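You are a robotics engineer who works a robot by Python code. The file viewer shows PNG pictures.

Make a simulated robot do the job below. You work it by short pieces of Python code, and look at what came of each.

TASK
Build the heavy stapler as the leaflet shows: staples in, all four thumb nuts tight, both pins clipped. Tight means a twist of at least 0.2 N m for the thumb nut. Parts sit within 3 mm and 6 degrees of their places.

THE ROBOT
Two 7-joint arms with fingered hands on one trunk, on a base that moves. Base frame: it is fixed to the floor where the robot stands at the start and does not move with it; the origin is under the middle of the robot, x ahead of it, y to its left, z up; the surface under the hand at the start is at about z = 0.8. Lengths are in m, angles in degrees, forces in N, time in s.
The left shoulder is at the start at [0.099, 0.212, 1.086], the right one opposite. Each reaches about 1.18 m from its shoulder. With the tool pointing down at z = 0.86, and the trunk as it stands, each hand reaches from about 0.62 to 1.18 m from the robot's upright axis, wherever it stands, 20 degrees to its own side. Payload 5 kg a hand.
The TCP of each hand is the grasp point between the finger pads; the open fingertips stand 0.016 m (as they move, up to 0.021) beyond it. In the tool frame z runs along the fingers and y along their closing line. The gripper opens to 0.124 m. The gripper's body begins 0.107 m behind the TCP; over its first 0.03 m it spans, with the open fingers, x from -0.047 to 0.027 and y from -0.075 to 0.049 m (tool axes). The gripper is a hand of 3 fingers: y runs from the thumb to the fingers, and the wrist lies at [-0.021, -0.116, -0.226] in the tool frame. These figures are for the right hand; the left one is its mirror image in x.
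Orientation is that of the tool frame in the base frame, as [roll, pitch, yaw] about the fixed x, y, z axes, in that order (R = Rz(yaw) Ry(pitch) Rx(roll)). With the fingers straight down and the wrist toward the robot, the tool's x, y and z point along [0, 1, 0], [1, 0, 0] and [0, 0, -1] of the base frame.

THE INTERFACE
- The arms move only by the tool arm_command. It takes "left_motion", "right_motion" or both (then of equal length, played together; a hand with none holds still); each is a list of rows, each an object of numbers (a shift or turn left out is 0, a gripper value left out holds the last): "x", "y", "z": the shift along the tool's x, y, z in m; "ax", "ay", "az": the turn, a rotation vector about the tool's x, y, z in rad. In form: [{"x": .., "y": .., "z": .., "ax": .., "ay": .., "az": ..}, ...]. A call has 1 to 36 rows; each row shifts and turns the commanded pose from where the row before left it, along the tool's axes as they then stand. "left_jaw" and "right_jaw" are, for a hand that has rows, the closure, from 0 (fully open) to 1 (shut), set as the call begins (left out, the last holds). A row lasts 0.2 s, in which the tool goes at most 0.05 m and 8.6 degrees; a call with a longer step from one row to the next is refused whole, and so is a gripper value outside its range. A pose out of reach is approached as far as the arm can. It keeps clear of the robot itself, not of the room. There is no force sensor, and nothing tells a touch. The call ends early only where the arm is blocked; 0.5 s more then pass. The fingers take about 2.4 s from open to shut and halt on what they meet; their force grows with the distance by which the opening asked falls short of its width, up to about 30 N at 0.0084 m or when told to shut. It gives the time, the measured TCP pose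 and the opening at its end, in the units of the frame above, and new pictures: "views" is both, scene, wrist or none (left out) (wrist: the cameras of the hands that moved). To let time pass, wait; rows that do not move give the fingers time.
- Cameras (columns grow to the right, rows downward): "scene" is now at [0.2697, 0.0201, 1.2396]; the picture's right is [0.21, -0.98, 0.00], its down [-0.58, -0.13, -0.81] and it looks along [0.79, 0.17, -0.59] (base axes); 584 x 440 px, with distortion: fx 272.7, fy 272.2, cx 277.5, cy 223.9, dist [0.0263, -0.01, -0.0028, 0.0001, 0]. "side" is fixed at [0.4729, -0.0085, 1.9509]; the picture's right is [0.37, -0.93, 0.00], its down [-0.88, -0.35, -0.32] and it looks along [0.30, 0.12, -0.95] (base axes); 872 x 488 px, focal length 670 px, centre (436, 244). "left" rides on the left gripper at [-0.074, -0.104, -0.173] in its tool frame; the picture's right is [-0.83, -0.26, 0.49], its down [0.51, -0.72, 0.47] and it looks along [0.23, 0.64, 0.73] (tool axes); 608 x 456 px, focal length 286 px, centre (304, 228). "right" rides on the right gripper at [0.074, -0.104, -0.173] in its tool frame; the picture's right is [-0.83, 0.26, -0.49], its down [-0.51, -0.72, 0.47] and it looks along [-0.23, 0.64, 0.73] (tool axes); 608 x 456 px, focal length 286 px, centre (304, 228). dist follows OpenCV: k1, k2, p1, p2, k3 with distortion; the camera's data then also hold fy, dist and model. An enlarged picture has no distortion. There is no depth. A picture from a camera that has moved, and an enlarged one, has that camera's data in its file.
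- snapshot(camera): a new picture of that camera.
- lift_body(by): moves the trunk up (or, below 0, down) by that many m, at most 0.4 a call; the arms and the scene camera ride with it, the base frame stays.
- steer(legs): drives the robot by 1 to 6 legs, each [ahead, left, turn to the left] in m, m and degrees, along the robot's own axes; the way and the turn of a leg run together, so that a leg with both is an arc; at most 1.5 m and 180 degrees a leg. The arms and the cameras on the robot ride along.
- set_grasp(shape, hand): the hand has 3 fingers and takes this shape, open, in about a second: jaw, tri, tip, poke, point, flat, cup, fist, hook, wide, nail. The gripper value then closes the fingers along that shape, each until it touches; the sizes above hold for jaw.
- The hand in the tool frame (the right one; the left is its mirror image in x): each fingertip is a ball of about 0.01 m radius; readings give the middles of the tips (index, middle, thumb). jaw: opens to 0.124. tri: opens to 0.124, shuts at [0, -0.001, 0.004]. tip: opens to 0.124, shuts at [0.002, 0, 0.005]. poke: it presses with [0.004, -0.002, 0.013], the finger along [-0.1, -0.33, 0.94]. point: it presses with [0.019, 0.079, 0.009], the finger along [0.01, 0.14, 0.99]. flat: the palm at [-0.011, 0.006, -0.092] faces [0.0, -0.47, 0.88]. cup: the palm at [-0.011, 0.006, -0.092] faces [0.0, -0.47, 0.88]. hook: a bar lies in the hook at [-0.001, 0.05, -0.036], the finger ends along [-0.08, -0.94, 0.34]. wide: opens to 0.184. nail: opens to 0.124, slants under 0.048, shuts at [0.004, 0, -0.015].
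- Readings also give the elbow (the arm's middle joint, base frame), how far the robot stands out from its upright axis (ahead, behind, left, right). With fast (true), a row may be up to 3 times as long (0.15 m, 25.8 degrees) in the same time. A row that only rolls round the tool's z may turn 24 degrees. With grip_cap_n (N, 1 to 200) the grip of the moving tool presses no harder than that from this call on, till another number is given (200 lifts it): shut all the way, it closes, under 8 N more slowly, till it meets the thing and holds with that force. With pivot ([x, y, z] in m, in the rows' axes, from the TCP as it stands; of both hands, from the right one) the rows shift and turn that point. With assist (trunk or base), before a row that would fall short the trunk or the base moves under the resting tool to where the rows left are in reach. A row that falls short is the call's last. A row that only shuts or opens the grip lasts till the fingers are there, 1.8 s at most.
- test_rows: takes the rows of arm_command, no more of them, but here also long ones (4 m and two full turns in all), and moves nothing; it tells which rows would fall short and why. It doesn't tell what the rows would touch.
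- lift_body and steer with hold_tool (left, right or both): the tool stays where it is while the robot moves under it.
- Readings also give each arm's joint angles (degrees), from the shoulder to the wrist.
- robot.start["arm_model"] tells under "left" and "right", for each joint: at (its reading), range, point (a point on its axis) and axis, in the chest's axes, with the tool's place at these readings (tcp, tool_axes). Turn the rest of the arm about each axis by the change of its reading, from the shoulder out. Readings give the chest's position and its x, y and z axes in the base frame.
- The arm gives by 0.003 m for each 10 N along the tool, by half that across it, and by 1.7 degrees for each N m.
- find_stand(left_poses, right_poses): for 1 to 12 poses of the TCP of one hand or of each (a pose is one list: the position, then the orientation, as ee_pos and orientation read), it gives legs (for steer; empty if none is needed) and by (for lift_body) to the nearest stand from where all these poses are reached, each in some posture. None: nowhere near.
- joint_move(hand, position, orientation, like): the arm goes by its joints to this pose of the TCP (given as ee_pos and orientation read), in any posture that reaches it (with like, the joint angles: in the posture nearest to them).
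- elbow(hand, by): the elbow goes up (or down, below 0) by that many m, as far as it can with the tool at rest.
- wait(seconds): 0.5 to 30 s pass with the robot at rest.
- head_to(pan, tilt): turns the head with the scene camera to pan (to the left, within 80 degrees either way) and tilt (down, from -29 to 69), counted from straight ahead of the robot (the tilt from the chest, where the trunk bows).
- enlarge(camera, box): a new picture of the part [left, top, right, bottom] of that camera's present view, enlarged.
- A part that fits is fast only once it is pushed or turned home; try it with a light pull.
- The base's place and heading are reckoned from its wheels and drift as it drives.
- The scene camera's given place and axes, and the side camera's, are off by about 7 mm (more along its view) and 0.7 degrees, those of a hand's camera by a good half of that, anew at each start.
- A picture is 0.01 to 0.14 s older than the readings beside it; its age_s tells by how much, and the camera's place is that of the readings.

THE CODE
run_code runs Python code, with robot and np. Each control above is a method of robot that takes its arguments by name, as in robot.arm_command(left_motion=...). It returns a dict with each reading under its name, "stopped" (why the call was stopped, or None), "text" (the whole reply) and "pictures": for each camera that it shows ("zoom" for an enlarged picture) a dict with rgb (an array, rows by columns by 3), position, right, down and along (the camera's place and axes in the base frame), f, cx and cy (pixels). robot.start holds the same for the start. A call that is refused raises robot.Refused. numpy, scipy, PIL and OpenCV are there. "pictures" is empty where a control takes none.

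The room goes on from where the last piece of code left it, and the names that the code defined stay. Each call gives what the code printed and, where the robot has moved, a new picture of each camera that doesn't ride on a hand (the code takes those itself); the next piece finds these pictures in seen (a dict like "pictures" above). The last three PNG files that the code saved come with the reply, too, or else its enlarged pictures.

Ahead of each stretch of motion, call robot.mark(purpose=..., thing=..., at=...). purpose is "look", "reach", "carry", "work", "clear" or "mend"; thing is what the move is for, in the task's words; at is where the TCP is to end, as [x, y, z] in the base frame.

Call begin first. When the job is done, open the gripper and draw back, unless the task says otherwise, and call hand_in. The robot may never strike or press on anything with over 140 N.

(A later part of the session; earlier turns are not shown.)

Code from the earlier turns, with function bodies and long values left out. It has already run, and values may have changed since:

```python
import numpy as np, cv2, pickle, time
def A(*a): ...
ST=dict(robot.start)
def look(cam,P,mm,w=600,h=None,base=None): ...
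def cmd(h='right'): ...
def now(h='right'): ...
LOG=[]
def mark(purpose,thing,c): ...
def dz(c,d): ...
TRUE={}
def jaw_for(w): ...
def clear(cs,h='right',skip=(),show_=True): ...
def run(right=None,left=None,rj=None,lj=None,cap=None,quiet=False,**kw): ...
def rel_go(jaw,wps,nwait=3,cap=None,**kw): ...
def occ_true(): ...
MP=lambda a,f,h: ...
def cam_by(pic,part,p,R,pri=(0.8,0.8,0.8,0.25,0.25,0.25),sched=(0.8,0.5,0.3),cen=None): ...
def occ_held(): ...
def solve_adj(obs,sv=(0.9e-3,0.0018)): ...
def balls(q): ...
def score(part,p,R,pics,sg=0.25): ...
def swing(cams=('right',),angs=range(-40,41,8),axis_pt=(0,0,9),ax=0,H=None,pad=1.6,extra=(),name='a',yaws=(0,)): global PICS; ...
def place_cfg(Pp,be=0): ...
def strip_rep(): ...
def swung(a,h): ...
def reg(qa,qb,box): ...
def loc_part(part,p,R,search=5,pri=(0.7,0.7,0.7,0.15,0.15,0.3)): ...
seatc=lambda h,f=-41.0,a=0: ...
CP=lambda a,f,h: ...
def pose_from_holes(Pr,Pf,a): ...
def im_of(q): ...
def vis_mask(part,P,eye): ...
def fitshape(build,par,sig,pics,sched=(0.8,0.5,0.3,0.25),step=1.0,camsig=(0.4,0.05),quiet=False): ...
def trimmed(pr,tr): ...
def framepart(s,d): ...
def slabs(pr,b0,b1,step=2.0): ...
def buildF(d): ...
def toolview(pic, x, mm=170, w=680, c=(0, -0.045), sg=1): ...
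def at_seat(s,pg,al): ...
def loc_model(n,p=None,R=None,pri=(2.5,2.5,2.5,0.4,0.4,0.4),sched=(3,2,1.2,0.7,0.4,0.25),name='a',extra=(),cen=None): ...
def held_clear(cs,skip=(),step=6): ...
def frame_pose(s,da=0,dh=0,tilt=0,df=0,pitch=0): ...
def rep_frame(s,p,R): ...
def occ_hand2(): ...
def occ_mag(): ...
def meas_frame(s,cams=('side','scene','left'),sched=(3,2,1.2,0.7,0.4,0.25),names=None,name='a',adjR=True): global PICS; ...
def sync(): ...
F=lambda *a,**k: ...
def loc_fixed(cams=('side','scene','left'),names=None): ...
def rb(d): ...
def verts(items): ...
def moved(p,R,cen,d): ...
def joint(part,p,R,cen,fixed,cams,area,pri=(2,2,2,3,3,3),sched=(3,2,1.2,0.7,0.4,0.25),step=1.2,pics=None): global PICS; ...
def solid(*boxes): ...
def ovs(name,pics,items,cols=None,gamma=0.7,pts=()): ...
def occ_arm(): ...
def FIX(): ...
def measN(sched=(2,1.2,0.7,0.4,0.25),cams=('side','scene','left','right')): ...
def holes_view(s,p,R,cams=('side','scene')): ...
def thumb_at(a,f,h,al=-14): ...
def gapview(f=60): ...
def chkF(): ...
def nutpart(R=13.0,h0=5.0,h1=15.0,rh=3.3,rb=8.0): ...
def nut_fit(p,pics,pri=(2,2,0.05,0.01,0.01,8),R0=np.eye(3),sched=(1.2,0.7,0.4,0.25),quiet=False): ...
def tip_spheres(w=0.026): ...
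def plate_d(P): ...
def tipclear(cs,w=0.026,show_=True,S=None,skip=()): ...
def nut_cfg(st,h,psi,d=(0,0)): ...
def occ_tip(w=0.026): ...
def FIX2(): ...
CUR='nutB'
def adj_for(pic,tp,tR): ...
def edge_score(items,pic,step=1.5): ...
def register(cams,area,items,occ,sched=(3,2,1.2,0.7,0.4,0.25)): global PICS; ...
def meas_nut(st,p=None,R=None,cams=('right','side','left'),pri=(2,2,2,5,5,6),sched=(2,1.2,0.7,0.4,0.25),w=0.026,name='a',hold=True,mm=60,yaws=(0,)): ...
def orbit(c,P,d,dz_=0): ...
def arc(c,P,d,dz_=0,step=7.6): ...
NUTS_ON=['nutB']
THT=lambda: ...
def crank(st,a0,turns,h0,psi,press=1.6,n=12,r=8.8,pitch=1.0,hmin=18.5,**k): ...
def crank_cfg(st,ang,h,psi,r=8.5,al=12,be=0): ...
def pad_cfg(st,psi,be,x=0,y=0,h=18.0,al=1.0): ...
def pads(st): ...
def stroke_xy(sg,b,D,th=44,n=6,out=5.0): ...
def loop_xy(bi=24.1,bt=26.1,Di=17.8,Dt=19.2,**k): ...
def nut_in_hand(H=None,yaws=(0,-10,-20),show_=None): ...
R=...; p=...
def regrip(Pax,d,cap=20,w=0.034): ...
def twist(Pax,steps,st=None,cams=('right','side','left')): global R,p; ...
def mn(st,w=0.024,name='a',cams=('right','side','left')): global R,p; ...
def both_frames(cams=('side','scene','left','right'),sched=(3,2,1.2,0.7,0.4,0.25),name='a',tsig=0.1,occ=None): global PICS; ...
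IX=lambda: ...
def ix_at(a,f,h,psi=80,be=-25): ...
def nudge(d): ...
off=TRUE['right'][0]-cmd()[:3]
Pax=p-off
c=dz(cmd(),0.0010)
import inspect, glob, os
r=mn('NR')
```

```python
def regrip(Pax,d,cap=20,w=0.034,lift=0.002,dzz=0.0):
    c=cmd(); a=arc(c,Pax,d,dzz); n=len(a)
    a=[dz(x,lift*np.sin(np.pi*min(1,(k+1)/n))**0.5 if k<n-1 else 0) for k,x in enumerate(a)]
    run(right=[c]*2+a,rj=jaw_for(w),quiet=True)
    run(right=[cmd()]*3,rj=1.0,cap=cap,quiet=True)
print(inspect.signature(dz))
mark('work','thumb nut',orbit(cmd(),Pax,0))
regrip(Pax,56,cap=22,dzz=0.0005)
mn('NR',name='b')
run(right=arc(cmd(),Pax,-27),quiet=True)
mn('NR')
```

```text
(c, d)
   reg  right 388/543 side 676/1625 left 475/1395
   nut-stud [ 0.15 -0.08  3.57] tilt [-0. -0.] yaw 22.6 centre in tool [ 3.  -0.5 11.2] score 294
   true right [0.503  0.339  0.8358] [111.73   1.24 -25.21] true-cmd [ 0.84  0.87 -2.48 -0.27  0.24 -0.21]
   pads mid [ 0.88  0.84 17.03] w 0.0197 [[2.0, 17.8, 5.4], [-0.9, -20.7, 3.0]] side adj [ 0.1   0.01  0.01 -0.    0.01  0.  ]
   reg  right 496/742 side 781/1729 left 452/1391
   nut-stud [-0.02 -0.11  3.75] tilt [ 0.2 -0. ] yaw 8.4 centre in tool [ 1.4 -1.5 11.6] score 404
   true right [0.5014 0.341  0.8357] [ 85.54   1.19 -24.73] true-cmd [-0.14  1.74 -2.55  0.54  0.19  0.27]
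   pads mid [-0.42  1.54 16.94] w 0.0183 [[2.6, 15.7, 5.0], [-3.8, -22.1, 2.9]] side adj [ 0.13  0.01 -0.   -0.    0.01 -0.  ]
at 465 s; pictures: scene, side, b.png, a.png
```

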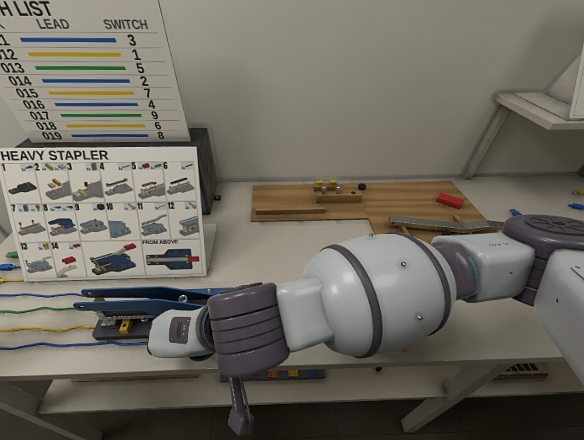

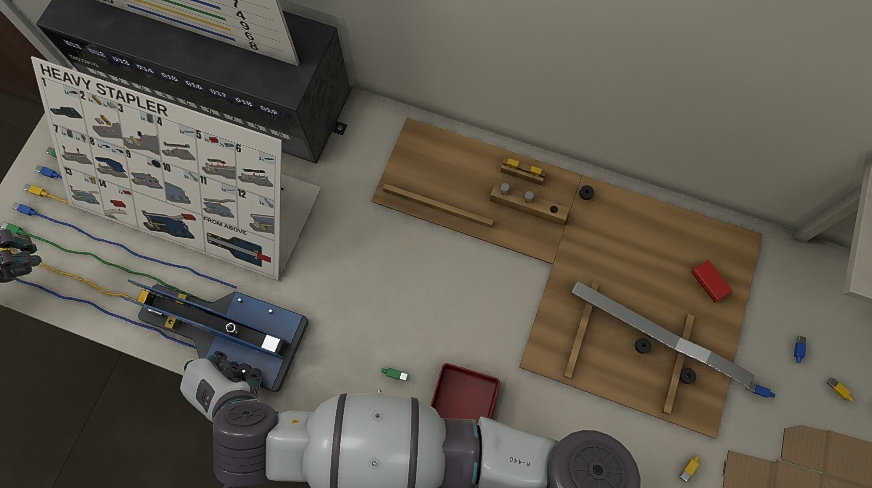

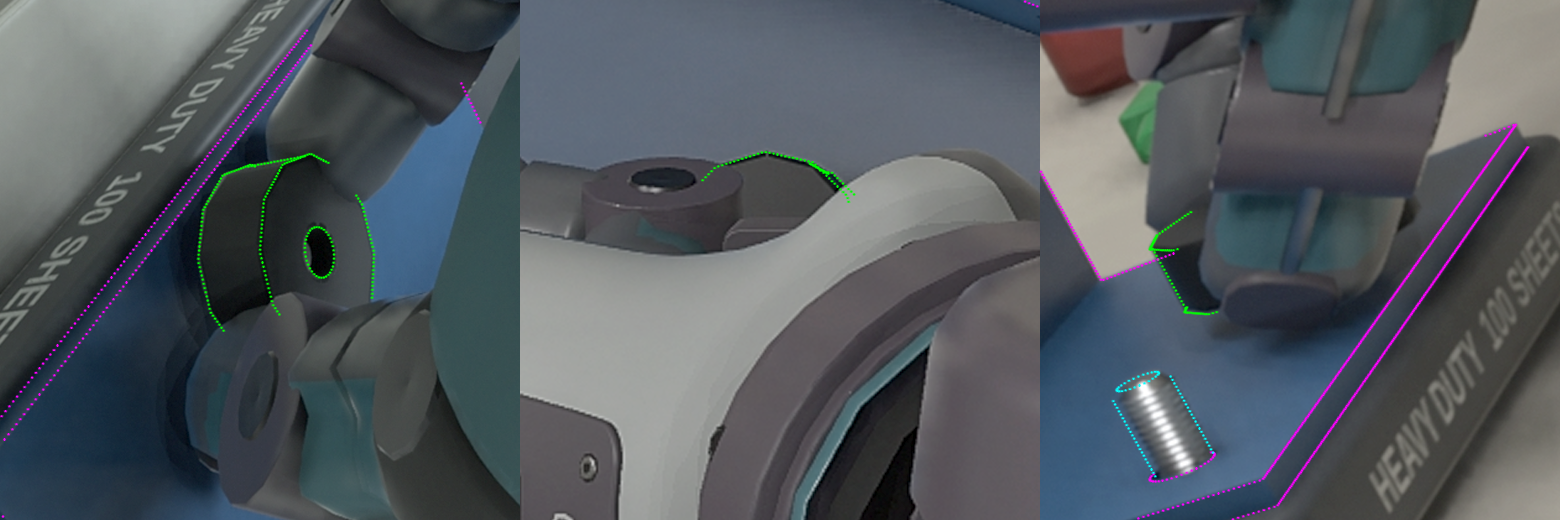

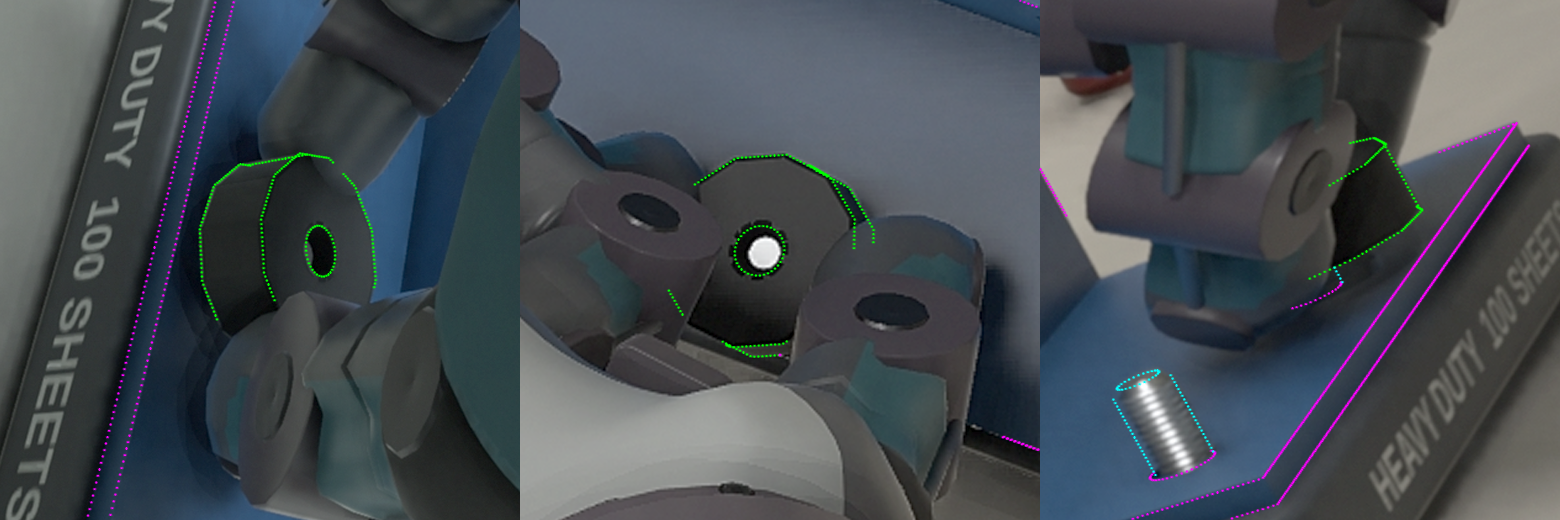

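```python
run(right=arc(cmd(),Pax,-27),quiet=True)
mn('NR')
print(ST.keys() if hasattr(ST,'keys') else '')
```

```text
reg  right 343/989 side 817/1742 left 401/1339
   nut-stud [ 0.05 -0.06  3.71] tilt [ 0.1 -0.2] yaw 17.6 centre in tool [ 1.6 -1.1 12.5] score 489
   true right [0.5022 0.3423 0.8365] [ 58.38   1.11 -24.81] true-cmd [ 0.69  1.72 -1.7   0.38  0.11  0.19]
   pads mid [ 0.07  1.38 17.79] w 0.0191 [[3.8, 16.3, 5.0], [-2.6, -21.4, 2.4]] side adj [ 0.13  0.01  0.01 -0.    0.01 -0.  ]
dict_keys(['stopped', 'text', 't', 'left_ee_pos', 'left_orientation', 'left_gripper_width', 'left_shape', 'left_fingertips', 'left_joint angles', 'left_elbow', 'right_ee_pos', 'right_orientation', 'right_gripper_width', 'right_shape', 'right_fingertips', 'right_joint angles', 'right_elbow', 'trunk travel left (down, up)', 'robot x, y, heading', 'stands out', 'chest position', 'chest axes', 'head pan, tilt', 'pictures', 'arm_model', "left joints allow a turn about the tool's z of", "right joints allow a turn about the tool's z of"])
at 466 s; pictures: scene, side, a.png
```

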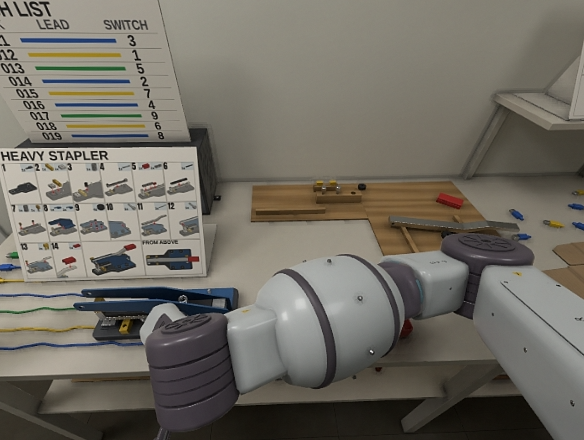

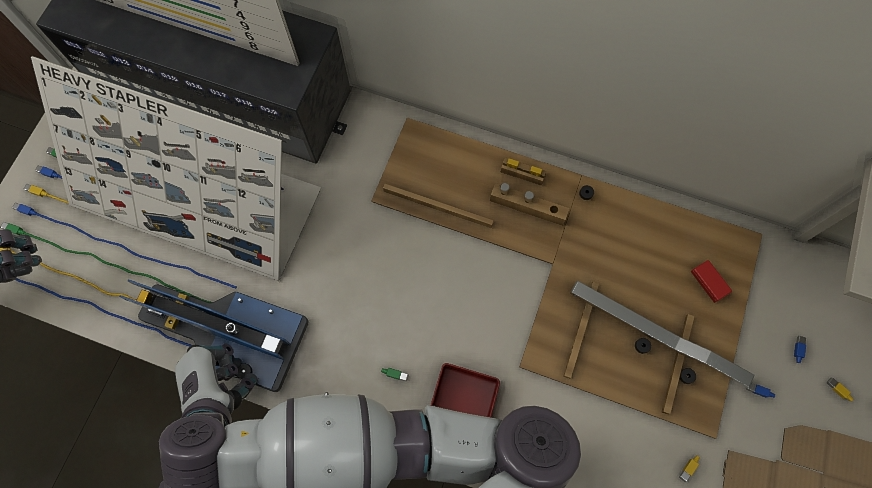

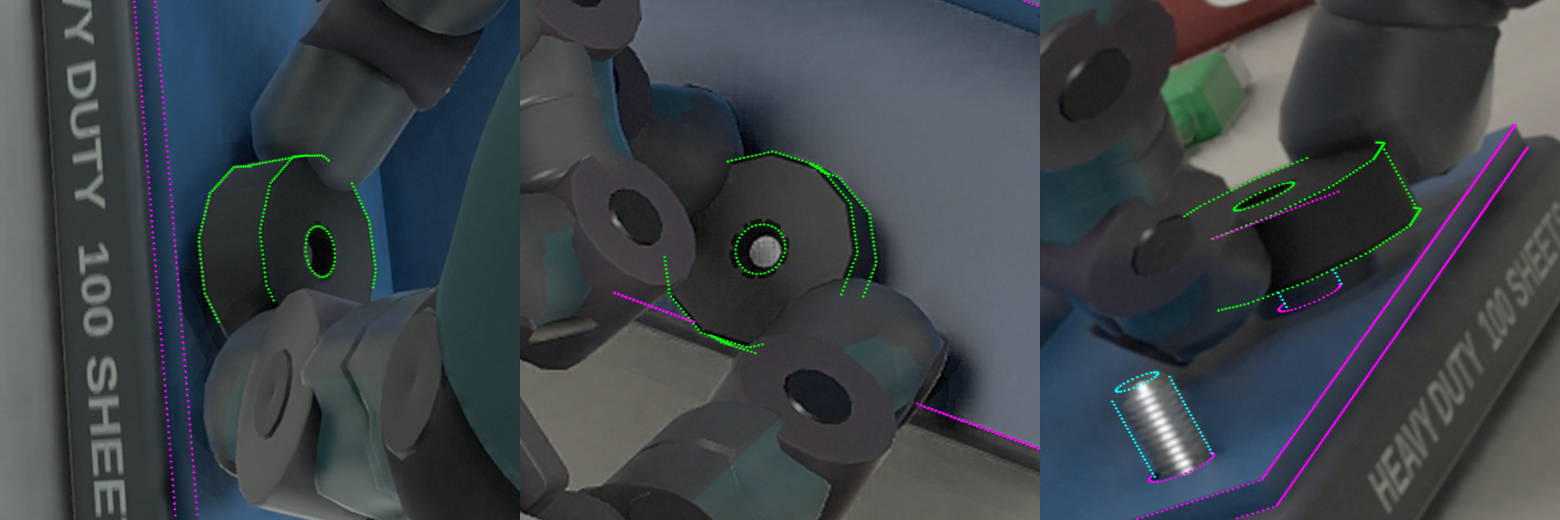

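```python
regrip(Pax,54,cap=28)
mn('NR',name=None)
run(right=arc(cmd(),Pax,-27),quiet=True)
mn('NR',name='b')
run(right=arc(cmd(),Pax,-27),quiet=True)
mn('NR')
```

```text
reg  right 396/549 side 696/1625 left 485/1395
   nut-stud [ 0.08 -0.3   3.73] tilt [-0.1  0. ] yaw 18.6 centre in tool [ 3.1 -0.5 10.7] score 292
   true right [0.5033 0.339  0.8355] [112.14   1.16 -25.08] true-cmd [ 1.09  0.81 -2.73  0.14  0.16 -0.08]
   pads mid [ 1.1   0.78 16.78] w 0.02 [[2.2, 17.1, 5.5], [0.0, -21.0, 2.6]] side adj [ 0.1   0.    0.01 -0.    0.01  0.  ]
   reg  right 509/742 side 820/1729 left 458/1391
   nut-stud [ 0.01 -0.11  3.68] tilt [0.2 0. ] yaw 10.6 centre in tool [ 1.  -1.  12.3] score 386
   true right [0.5008 0.3406 0.8361] [ 85.52   1.17 -24.52] true-cmd [-0.71  1.32 -2.11  0.52  0.17  0.48]
   pads mid [-1.03  1.14 17.36] w 0.018 [[4.5, 16.3, 3.9], [-6.4, -20.9, 3.8]] side adj [ 0.13  0.01 -0.   -0.    0.01 -0.  ]
   reg  right 340/989 side 820/1742 left 403/1338
   nut-stud [-0.01 -0.02  3.72] tilt [ 0.2 -0.2] yaw 8.9 centre in tool [ 1.3 -0.6 12.3] score 532
   true right [0.5018 0.342  0.8363] [ 58.47   0.9  -24.76] true-cmd [ 0.29  1.41 -1.99  0.47 -0.1   0.24]
   pads mid [-0.36  1.08 17.5 ] w 0.0183 [[1.9, 17.4, 4.1], [-4.3, -21.2, 2.6]] side adj [ 0.13  0.01  0.   -0.    0.01 -0.  ]
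at 475 s; pictures: scene, side, b.png, a.png
```

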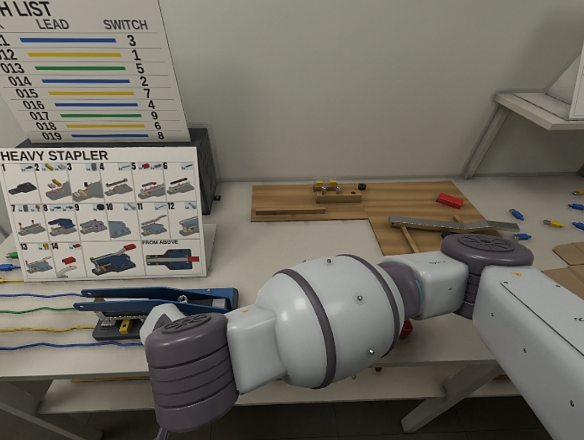

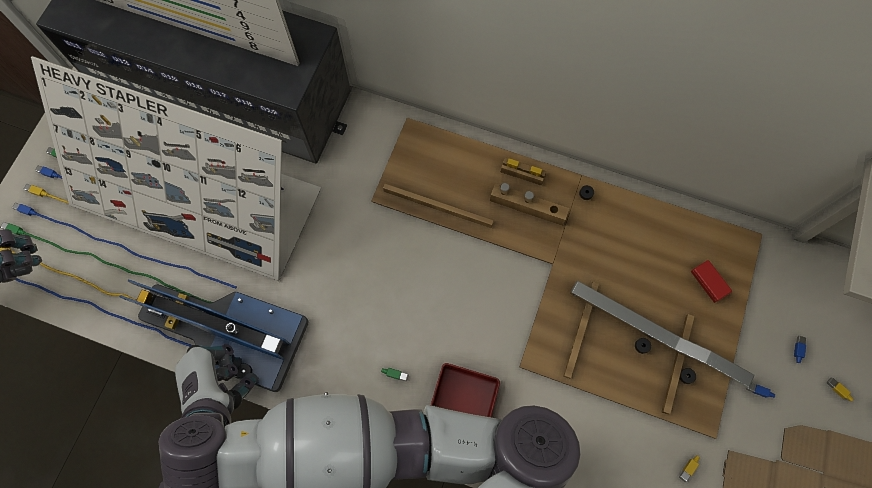

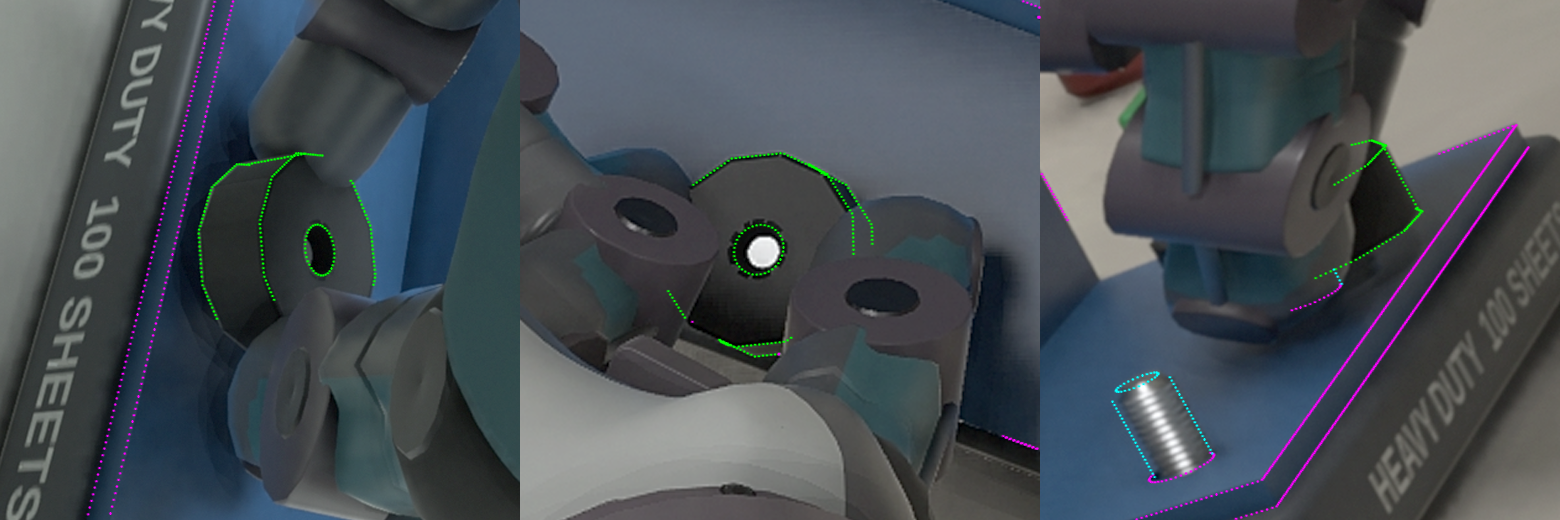

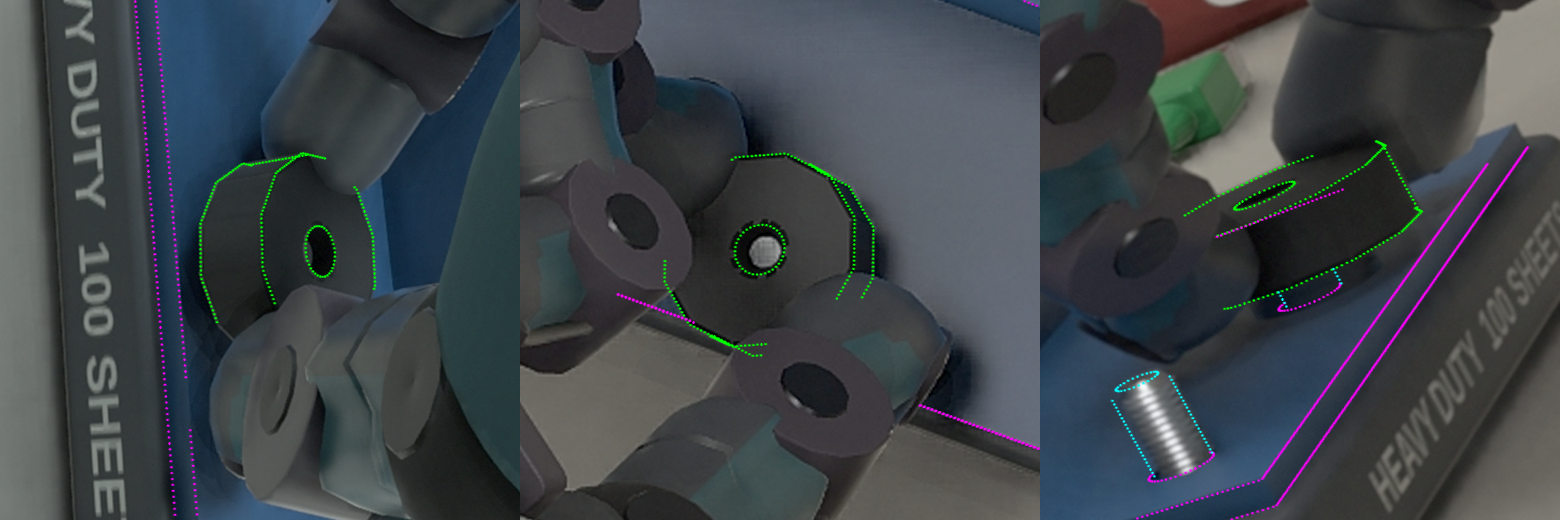

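```python
cs=arc(cmd(),Pax,-10)
tipclear(cs,w=0.02); clear(cs)
run(right=cs,quiet=True)
mn('NR')
```

```text
tipclear {'plates': (4.3, 'mi pip', 2), 'leaflet': (143.2, 'ix dip', 2), 'flange': (5.7, 'th tip', 2), 'studNF': (17.2, 'ix dip', 0), 'nut': (-6.6, 'ix tip', 2)}
   clear {'table': (0.064, 'hand7', 0), 'tray': (0.068, 'elbow', 2), 'magazine': (0.009, 'hand6', 2), 'frameFseat': (0.031, 'hand6', 2), 'frameNseat': (0.004, 'hand6', 2)} q [  94   14  -90  135   20 -105   50] ikerr 0.0
   reg  right 304/1039 side 827/1743 left 381/1325
   nut-stud [0.01 0.17 3.75] tilt [ 0.  -0.2] yaw 27.8 centre in tool [ 2.  -0.2 12.2] score 490
   true right [0.5024 0.342  0.8364] [ 48.88   0.95 -25.  ] true-cmd [ 0.79  0.94 -1.8   0.88 -0.05 -0.  ]
   pads mid [ 0.03  0.6  17.7 ] w 0.0182 [[2.3, 17.5, 5.7], [-1.7, -21.0, 2.4]] side adj [ 0.13  0.01  0.01 -0.    0.01 -0.  ]
at 476 s; pictures: scene, side, a.png
```

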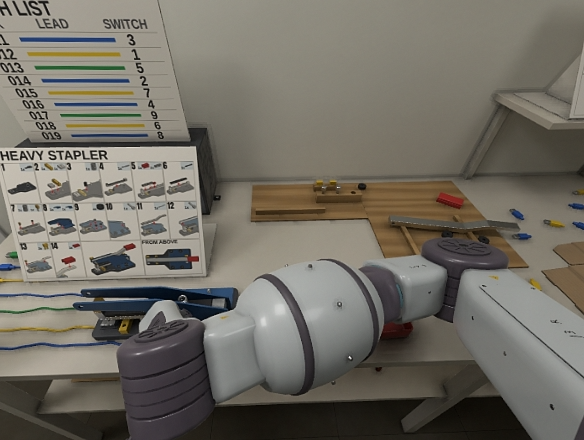

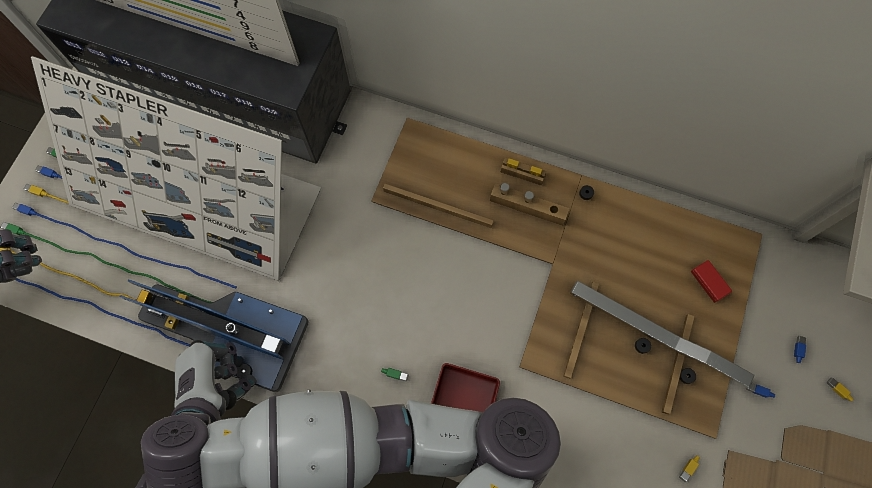

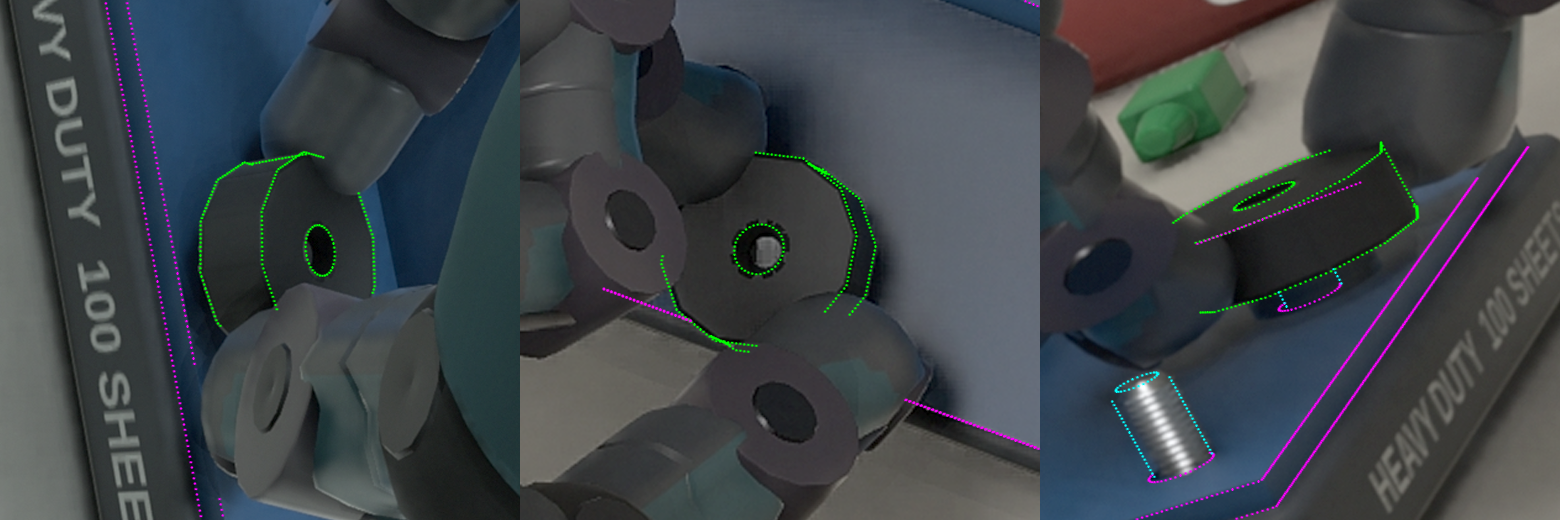

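```python
print(len(LOG)); print(LOG[-1])
print(ST['text'])
```

```text
196
t: 475.6
left_ee_pos: [0.5259, 0.7308, 0.898]
left_orientation: [135.0, 0.2, 48.0]
left_gripper_width: 0.0188
left_shape: jaw
left_fingertips: [[-0.0083, 0.0185, 0.0053], [0.0148, 0.0197, 0.0055], [0.0001, -0.0198, 0.004]]
left_joint angles: [19.0, 28.6, 52.3, 108.8, 108.4, -83.5, -57.9]
left_elbow: [0.0503, 0.6619, 0.7764]
right_ee_pos: [0.5001, 0.341, 0.84]
right_orientation: [178.9, 24.7, 138.5]
right_gripper_width: 0.0182
right_shape: tip
right_fingertips: [[0.0023, 0.0175, 0.0057], [-0.0114, -0.0032, -0.0712], [-0.0017, -0.021, 0.0024]]
right_joint angles: [94.8, 14.6, -90.5, 134.5, 20.8, -103.8, 49.4]
right_elbow: [0.5356, -0.1018, 0.9712]
right joints allow a turn about the tool's z of: [20.0, -250.0]
trunk travel left (down, up): [-0.375, 0.188]
robot x, y, heading: [0.0334, 0.1953, 0.2]
stands out: [0.6, 0.278, 0.78, 0.376]
chest position: [0.0961, 0.1964, 1.1912]
chest axes: [[0.8549, 0.0004, -0.5189], [-0.0002, 1.0, 0.0004], [0.5189, -0.0003, 0.8549]]
head pan, tilt: [0.1, 42.0]
t: 0.0
left_ee_pos: [0.6753, 0.276, 1.0848]
left_orientation: [179.9, 0.0, 90.0]
left_gripper_width: 0.1235
left_shape: jaw
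left_fingertips: [[-0.0094, 0.0712, 0.004], [0.0159, 0.0704, 0.0054], [0.0001, -0.0722, 0.002]]
left_joint angles: [102.4, 48.5, -26.1, 120.6, 62.4, -115.2, 44.3]
left_elbow: [0.4141, 0.5605, 0.9834]
right_ee_pos: [0.6357, -0.2755, 1.0682]
right_orientation: [-179.9, 0.0, 90.0]
right_gripper_width: 0.1237
right_shape: jaw
right_fingertips: [[0.0086, 0.0717, 0.0037], [-0.016, 0.0716, 0.0051], [-0.0005, -0.0718, 0.0017]]
right_joint angles: [99.5, 51.6, -24.3, 126.7, 65.4, -115.2, 48.2]
right_elbow: [0.389, -0.5798, 0.9776]
trunk travel left (down, up): [-0.275, 0.288]
robot x, y, heading: [0.0006, -0.0002, 0.1]
stands out: [0.771, 0.297, 0.657, 0.674]
chest position: [0.0832, -0.0, 1.0974]
chest axes: [[0.8074, 0.0, -0.59], [0.0, 1.0, 0.0], [0.59, 0.0, 0.8074]]
head pan, tilt: [12.3, 36.1]
at 476 s; pictures: none, as the robot has not moved
```

```python
import re, ast
def parse(t):
    d={}
    for l in t.split('\n'):
        if ': ' in l:
            k,v=l.split(': ',1)
            if k in d: continue
            try: d[k]=ast.literal_eval(v)
            except: d[k]=v
    return d
for k in range(len(LOG)-42,len(LOG)):
    d=parse(LOG[k]); ft=np.array(d['right_fingertips'])*1e3
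    print(k,d['t'],d['right_ee_pos'],d['right_orientation'],d['right_gripper_width'],ft[0].round(1),ft[2].round(1),'shear %.1f'%(ft[0,0]-ft[2,0]))
Pn=p+R@A(0,0,0.008)
ovs('a',[look(c,Pn,40,780) for c in ('right','left')],[])
```

```text
154 379.4 [0.4868, 0.3667, 0.862] [168.3, 0.0, -167.6] 0.038 [ 1.1 27.9  6.6] [  1.3 -32.3   2.3] shear -0.2
155 381.8 [0.4981, 0.3415, 0.8414] [178.9, 25.0, -178.2] 0.0358 [ 1.1 27.9  6.6] [ -0.4 -28.3   3.7] shear 1.5
156 386.7 [0.4826, 0.338, 0.8402] [178.7, 24.5, -178.2] 0.0282 [ 2.5 24.1  5.4] [  0.4 -26.1   4.7] shear 2.1
157 387.9 [0.4996, 0.3366, 0.8409] [179.0, 24.8, -178.2] 0.0282 [ 2.5 24.1  5.4] [  0.4 -26.1   4.7] shear 2.1
158 389.4 [0.5027, 0.3324, 0.841] [179.0, 24.8, -178.1] 0.0313 [ 0.8 25.4  4.9] [  0.4 -26.1   4.7] shear 0.4
159 396.3 [0.4803, 0.3389, 0.8407] [178.7, 25.0, -178.4] 0.0306 [ 1.1 23.7  4.8] [  1.6 -23.8   2.9] shear -0.5
160 404.1 [0.4793, 0.3402, 0.8378] [178.9, 24.5, -178.2] 0.0311 [ 2.3 23.8  4.7] [ -0.1 -24.3   3.2] shear 2.4
161 409.6 [0.5103, 0.3299, 0.8425] [178.8, 24.9, -178.2] 0.03 [ 0.4 27.   5.8] [ -0.1 -24.3   3.2] shear 0.5
162 415.2 [0.5043, 0.3456, 0.8416] [179.0, 24.9, -178.3] 0.0284 [ 1.6 23.9  5.3] [ -0.5 -26.8   4.1] shear 2.1
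163 420.3 [0.4803, 0.3375, 0.8439] [178.7, 25.0, -178.3] 0.0265 [ 2.1 23.8  6.7] [  0.  -26.    3.9] shear 2.1
164 421.9 [0.4995, 0.3382, 0.8389] [178.9, 24.9, -158.1] 0.0311 [ 0.9 27.5  5.5] [ -0.3 -28.6   3.8] shear 1.2
165 423.0 [0.5005, 0.3395, 0.8397] [178.5, 24.7, -158.3] 0.0199 [ 2.4 17.5  5.3] [ -0.1 -22.3   3.1] shear 2.5
166 424.2 [0.4999, 0.34, 0.8387] [178.5, 24.2, -178.8] 0.0188 [ 1.8 16.9  5.7] [ -2.2 -21.4   2.8] shear 4.0
167 425.4 [0.5004, 0.3401, 0.8388] [178.8, 24.5, 163.6] 0.0188 [ 1.8 16.9  5.7] [ -0.5 -20.5   2.9] shear 2.3
168 426.6 [0.5011, 0.3415, 0.839] [179.0, 24.5, 145.8] 0.0188 [ 1.8 16.9  5.7] [ -0.5 -20.5   2.9] shear 2.3
169 430.1 [0.4998, 0.337, 0.8397] [178.9, 24.8, -156.7] 0.035 [ 1.7 28.1  4.5] [  0.  -27.5   4.1] shear 1.7
170 431.4 [0.4981, 0.3385, 0.8391] [178.8, 24.7, -156.7] 0.0208 [ 2.5 19.   5.9] [ -1.  -19.7   2.6] shear 3.5
171 432.7 [0.4998, 0.3408, 0.8403] [178.5, 24.5, -176.6] 0.0179 [ 2.6 17.5  4.9] [ -2.6 -21.1   3.4] shear 5.2
172 433.8 [0.4998, 0.3413, 0.8398] [178.7, 24.8, 163.5] 0.0181 [ 2.1 18.   4.6] [ -0.8 -20.8   3.7] shear 2.9
173 434.9 [0.4999, 0.3416, 0.8383] [179.1, 24.7, 143.7] 0.0181 [ 2.1 18.   4.6] [ -0.8 -20.8   3.7] shear 2.9
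174 438.6 [0.4998, 0.3394, 0.8395] [179.0, 24.7, -156.3] 0.0374 [ 1.2 26.8  5.2] [ -1.3 -28.    3. ] shear 2.5
175 440.3 [0.5006, 0.3386, 0.8386] [178.6, 24.5, -156.6] 0.0231 [ 1.4 18.6  3.7] [ -0.8 -19.7   2.3] shear 2.2
176 441.5 [0.4998, 0.3386, 0.8375] [178.7, 24.4, -176.5] 0.0208 [ 2.1 18.7  3.6] [ -3.1 -20.6   3.8] shear 5.2
177 443.4 [0.5007, 0.3408, 0.8379] [178.9, 24.7, 144.0] 0.0201 [ 2.5 17.4  5.1] [ -2.1 -21.1   2.4] shear 4.6
178 447.3 [0.5132, 0.4931, 0.9004] [-179.9, 24.7, 169.9] 0.0351 [ 0.7 28.1  5. ] [  0.1 -28.6   4.1] shear 0.6
179 448.8 [0.5142, 0.494, 0.8988] [179.9, 24.7, 169.8] 0.0362 [ 1.6 26.4  4.3] [  0.1 -28.6   4.1] shear 1.5
180 449.8 [0.5161, 0.4942, 0.8985] [179.9, 24.7, 169.8] 0.0345 [ 1.6 26.4  4.3] [  0.1 -28.6   4.1] shear 1.5
181 452.5 [0.4997, 0.3393, 0.8393] [179.0, 25.0, -156.3] 0.0358 [ 1.3 27.3  5.2] [ -1.2 -28.5   3.2] shear 2.5
182 453.8 [0.5004, 0.3378, 0.8385] [178.8, 24.8, -156.5] 0.0226 [ 1.5 17.6  5.4] [ -0.9 -20.2   3.1] shear 2.4
183 454.9 [0.5, 0.3396, 0.8399] [178.5, 24.5, -171.1] 0.0205 [ 2.6 17.2  4.2] [ -1.4 -21.    3. ] shear 4.0
184 456.0 [0.5004, 0.3396, 0.84] [178.9, 24.6, 174.7] 0.0202 [ 2.4 18.   4.9] [ -0.2 -21.1   3.4] shear 2.6
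185 457.0 [0.4988, 0.3402, 0.8396] [178.7, 24.6, 160.2] 0.019 [ 2.4 17.   5. ] [ -0.2 -21.1   3.4] shear 2.6
186 458.0 [0.4988, 0.3406, 0.8397] [179.2, 24.7, 146.1] 0.019 [ 2.4 17.   5. ] [ -0.2 -21.1   3.4] shear 2.6
187 461.6 [0.5002, 0.3399, 0.8393] [178.7, 25.2, -158.6] 0.036 [ 0.8 27.1  5.5] [  0.  -28.5   2.9] shear 0.8
188 463.5 [0.5003, 0.3401, 0.8391] [178.7, 25.1, -158.7] 0.0197 [ 2.  17.8  5.4] [ -0.9 -20.7   3. ] shear 2.9
189 465.0 [0.4994, 0.3421, 0.8392] [178.6, 24.7, 175.1] 0.0183 [ 2.6 15.7  5. ] [ -3.8 -22.1   2.9] shear 6.4
190 466.5 [0.5001, 0.3423, 0.8387] [178.7, 24.7, 147.9] 0.0191 [ 3.8 16.3  5. ] [ -2.6 -21.4   2.4] shear 6.4
191 470.2 [0.5001, 0.3394, 0.8398] [178.9, 25.0, -158.2] 0.0374 [ 0.9 27.3  5.5] [  0.2 -29.3   2.8] shear 0.7
192 471.9 [0.4998, 0.3397, 0.8396] [178.8, 24.9, -158.3] 0.02 [ 2.2 17.1  5.5] [  0.  -21.    2.6] shear 2.2
193 473.3 [0.498, 0.3414, 0.8392] [178.7, 24.5, 175.0] 0.018 [ 4.5 16.3  3.9] [ -6.4 -20.9   3.8] shear 10.9
194 474.7 [0.5006, 0.3406, 0.8394] [179.0, 24.5, 148.2] 0.0183 [ 1.9 17.4  4.1] [ -4.3 -21.2   2.6] shear 6.2
195 475.6 [0.5001, 0.341, 0.84] [178.9, 24.7, 138.5] 0.0182 [ 2.3 17.5  5.7] [ -1.7 -21.    2.4] shear 4.0
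at 476 s; pictures: a.png
```

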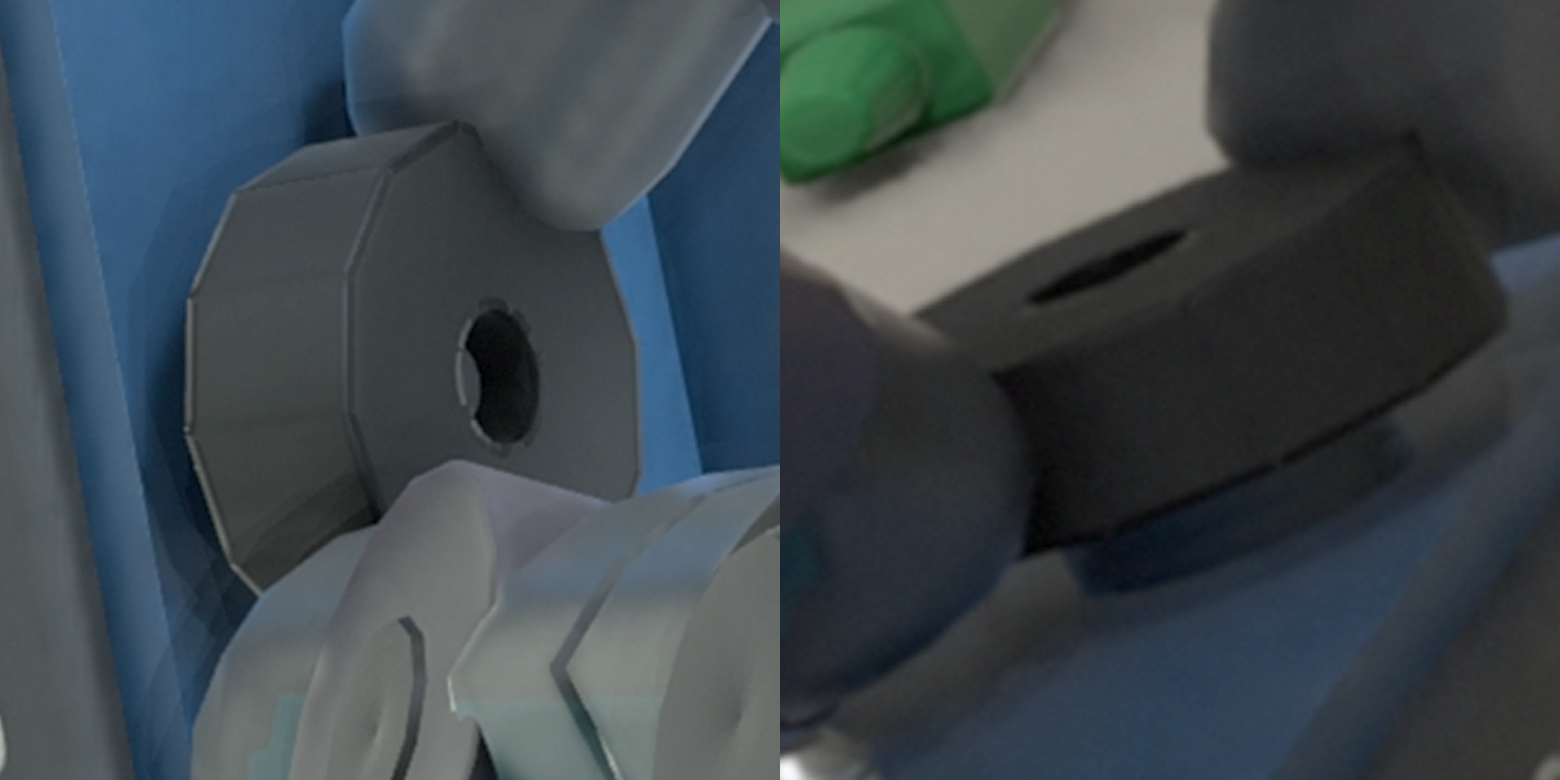

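```python
regrip(Pax,62,cap=12,dzz=0.0006)
mn('NR',name=None)
for k in range(3):
    run(right=arc(cmd(),Pax,-19),quiet=True)
    mn('NR',name='abc'[k])
```

```text
reg  right 395/540 side 761/1629 left 480/1396
   nut-stud [ 0.07 -0.12  3.6 ] tilt [-0.1 -0. ] yaw 27.9 centre in tool [ 1.3 -0.2 11.8] score 304
   true right [0.5015 0.3382 0.8357] [109.88   1.37 -24.93] true-cmd [-0.67 -0.04 -3.17 -0.12  0.37  0.07]
   pads mid [-0.73 -0.02 16.93] w 0.0211 [[1.8, 17.9, 5.8], [0.1, -21.7, 2.3]] side adj [ 0.11 -0.    0.   -0.    0.01 -0.  ]
   reg  right 479/595 side 800/1708 left 478/1401
   nut-stud [ 0.09 -0.01  3.55] tilt [ 0.1 -0. ] yaw 27.3 centre in tool [ 1.  -1.3 12.2] score 356
   true right [0.5009 0.3406 0.8359] [ 91.23   1.2  -24.54] true-cmd [-0.74  1.55 -2.99  0.23  0.2   0.46]
   pads mid [-0.99  1.39 17.09] w 0.0203 [[2.7, 16.9, 4.4], [-3.0, -23.4, 2.3]] side adj [ 0.13  0.01  0.   -0.    0.01 -0.  ]
   reg  right 512/1047 side 815/1736 left 429/1366
   nut-stud [0.04 0.13 3.68] tilt [ 0. -0.] yaw 27.7 centre in tool [-2.2 -0.6 14.3] score 407
   true right [0.4975 0.3426 0.8366] [ 72.06   0.81 -24.77] true-cmd [-3.95  2.7  -2.26  0.06 -0.19  0.23]
   pads mid [-4.37  2.49 17.83] w 0.0193 [[2.4, 16.0, 5.0], [-0.4, -21.1, 3.2]] side adj [ 0.12  0.01  0.   -0.    0.01 -0.  ]
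   reg  right 314/1025 side 813/1743 left 391/1337
   nut-stud [0.03 0.02 3.7 ] tilt [ 0.2 -0.2] yaw 26.6 centre in tool [-0.2 -0.1 13. ] score 557
   true right [0.5003 0.3429 0.8362] [ 53.24   1.15 -24.85] true-cmd [-1.22  2.09 -2.63  0.24  0.15  0.15]
   pads mid [-1.89  1.82 17.46] w 0.0189 [[2.5, 16.7, 5.4], [-1.2, -22.5, 2.9]] side adj [ 0.12  0.01  0.01 -0.    0.01 -0.  ]
at 485 s; pictures: scene, side, a.png, b.png, c.png
```

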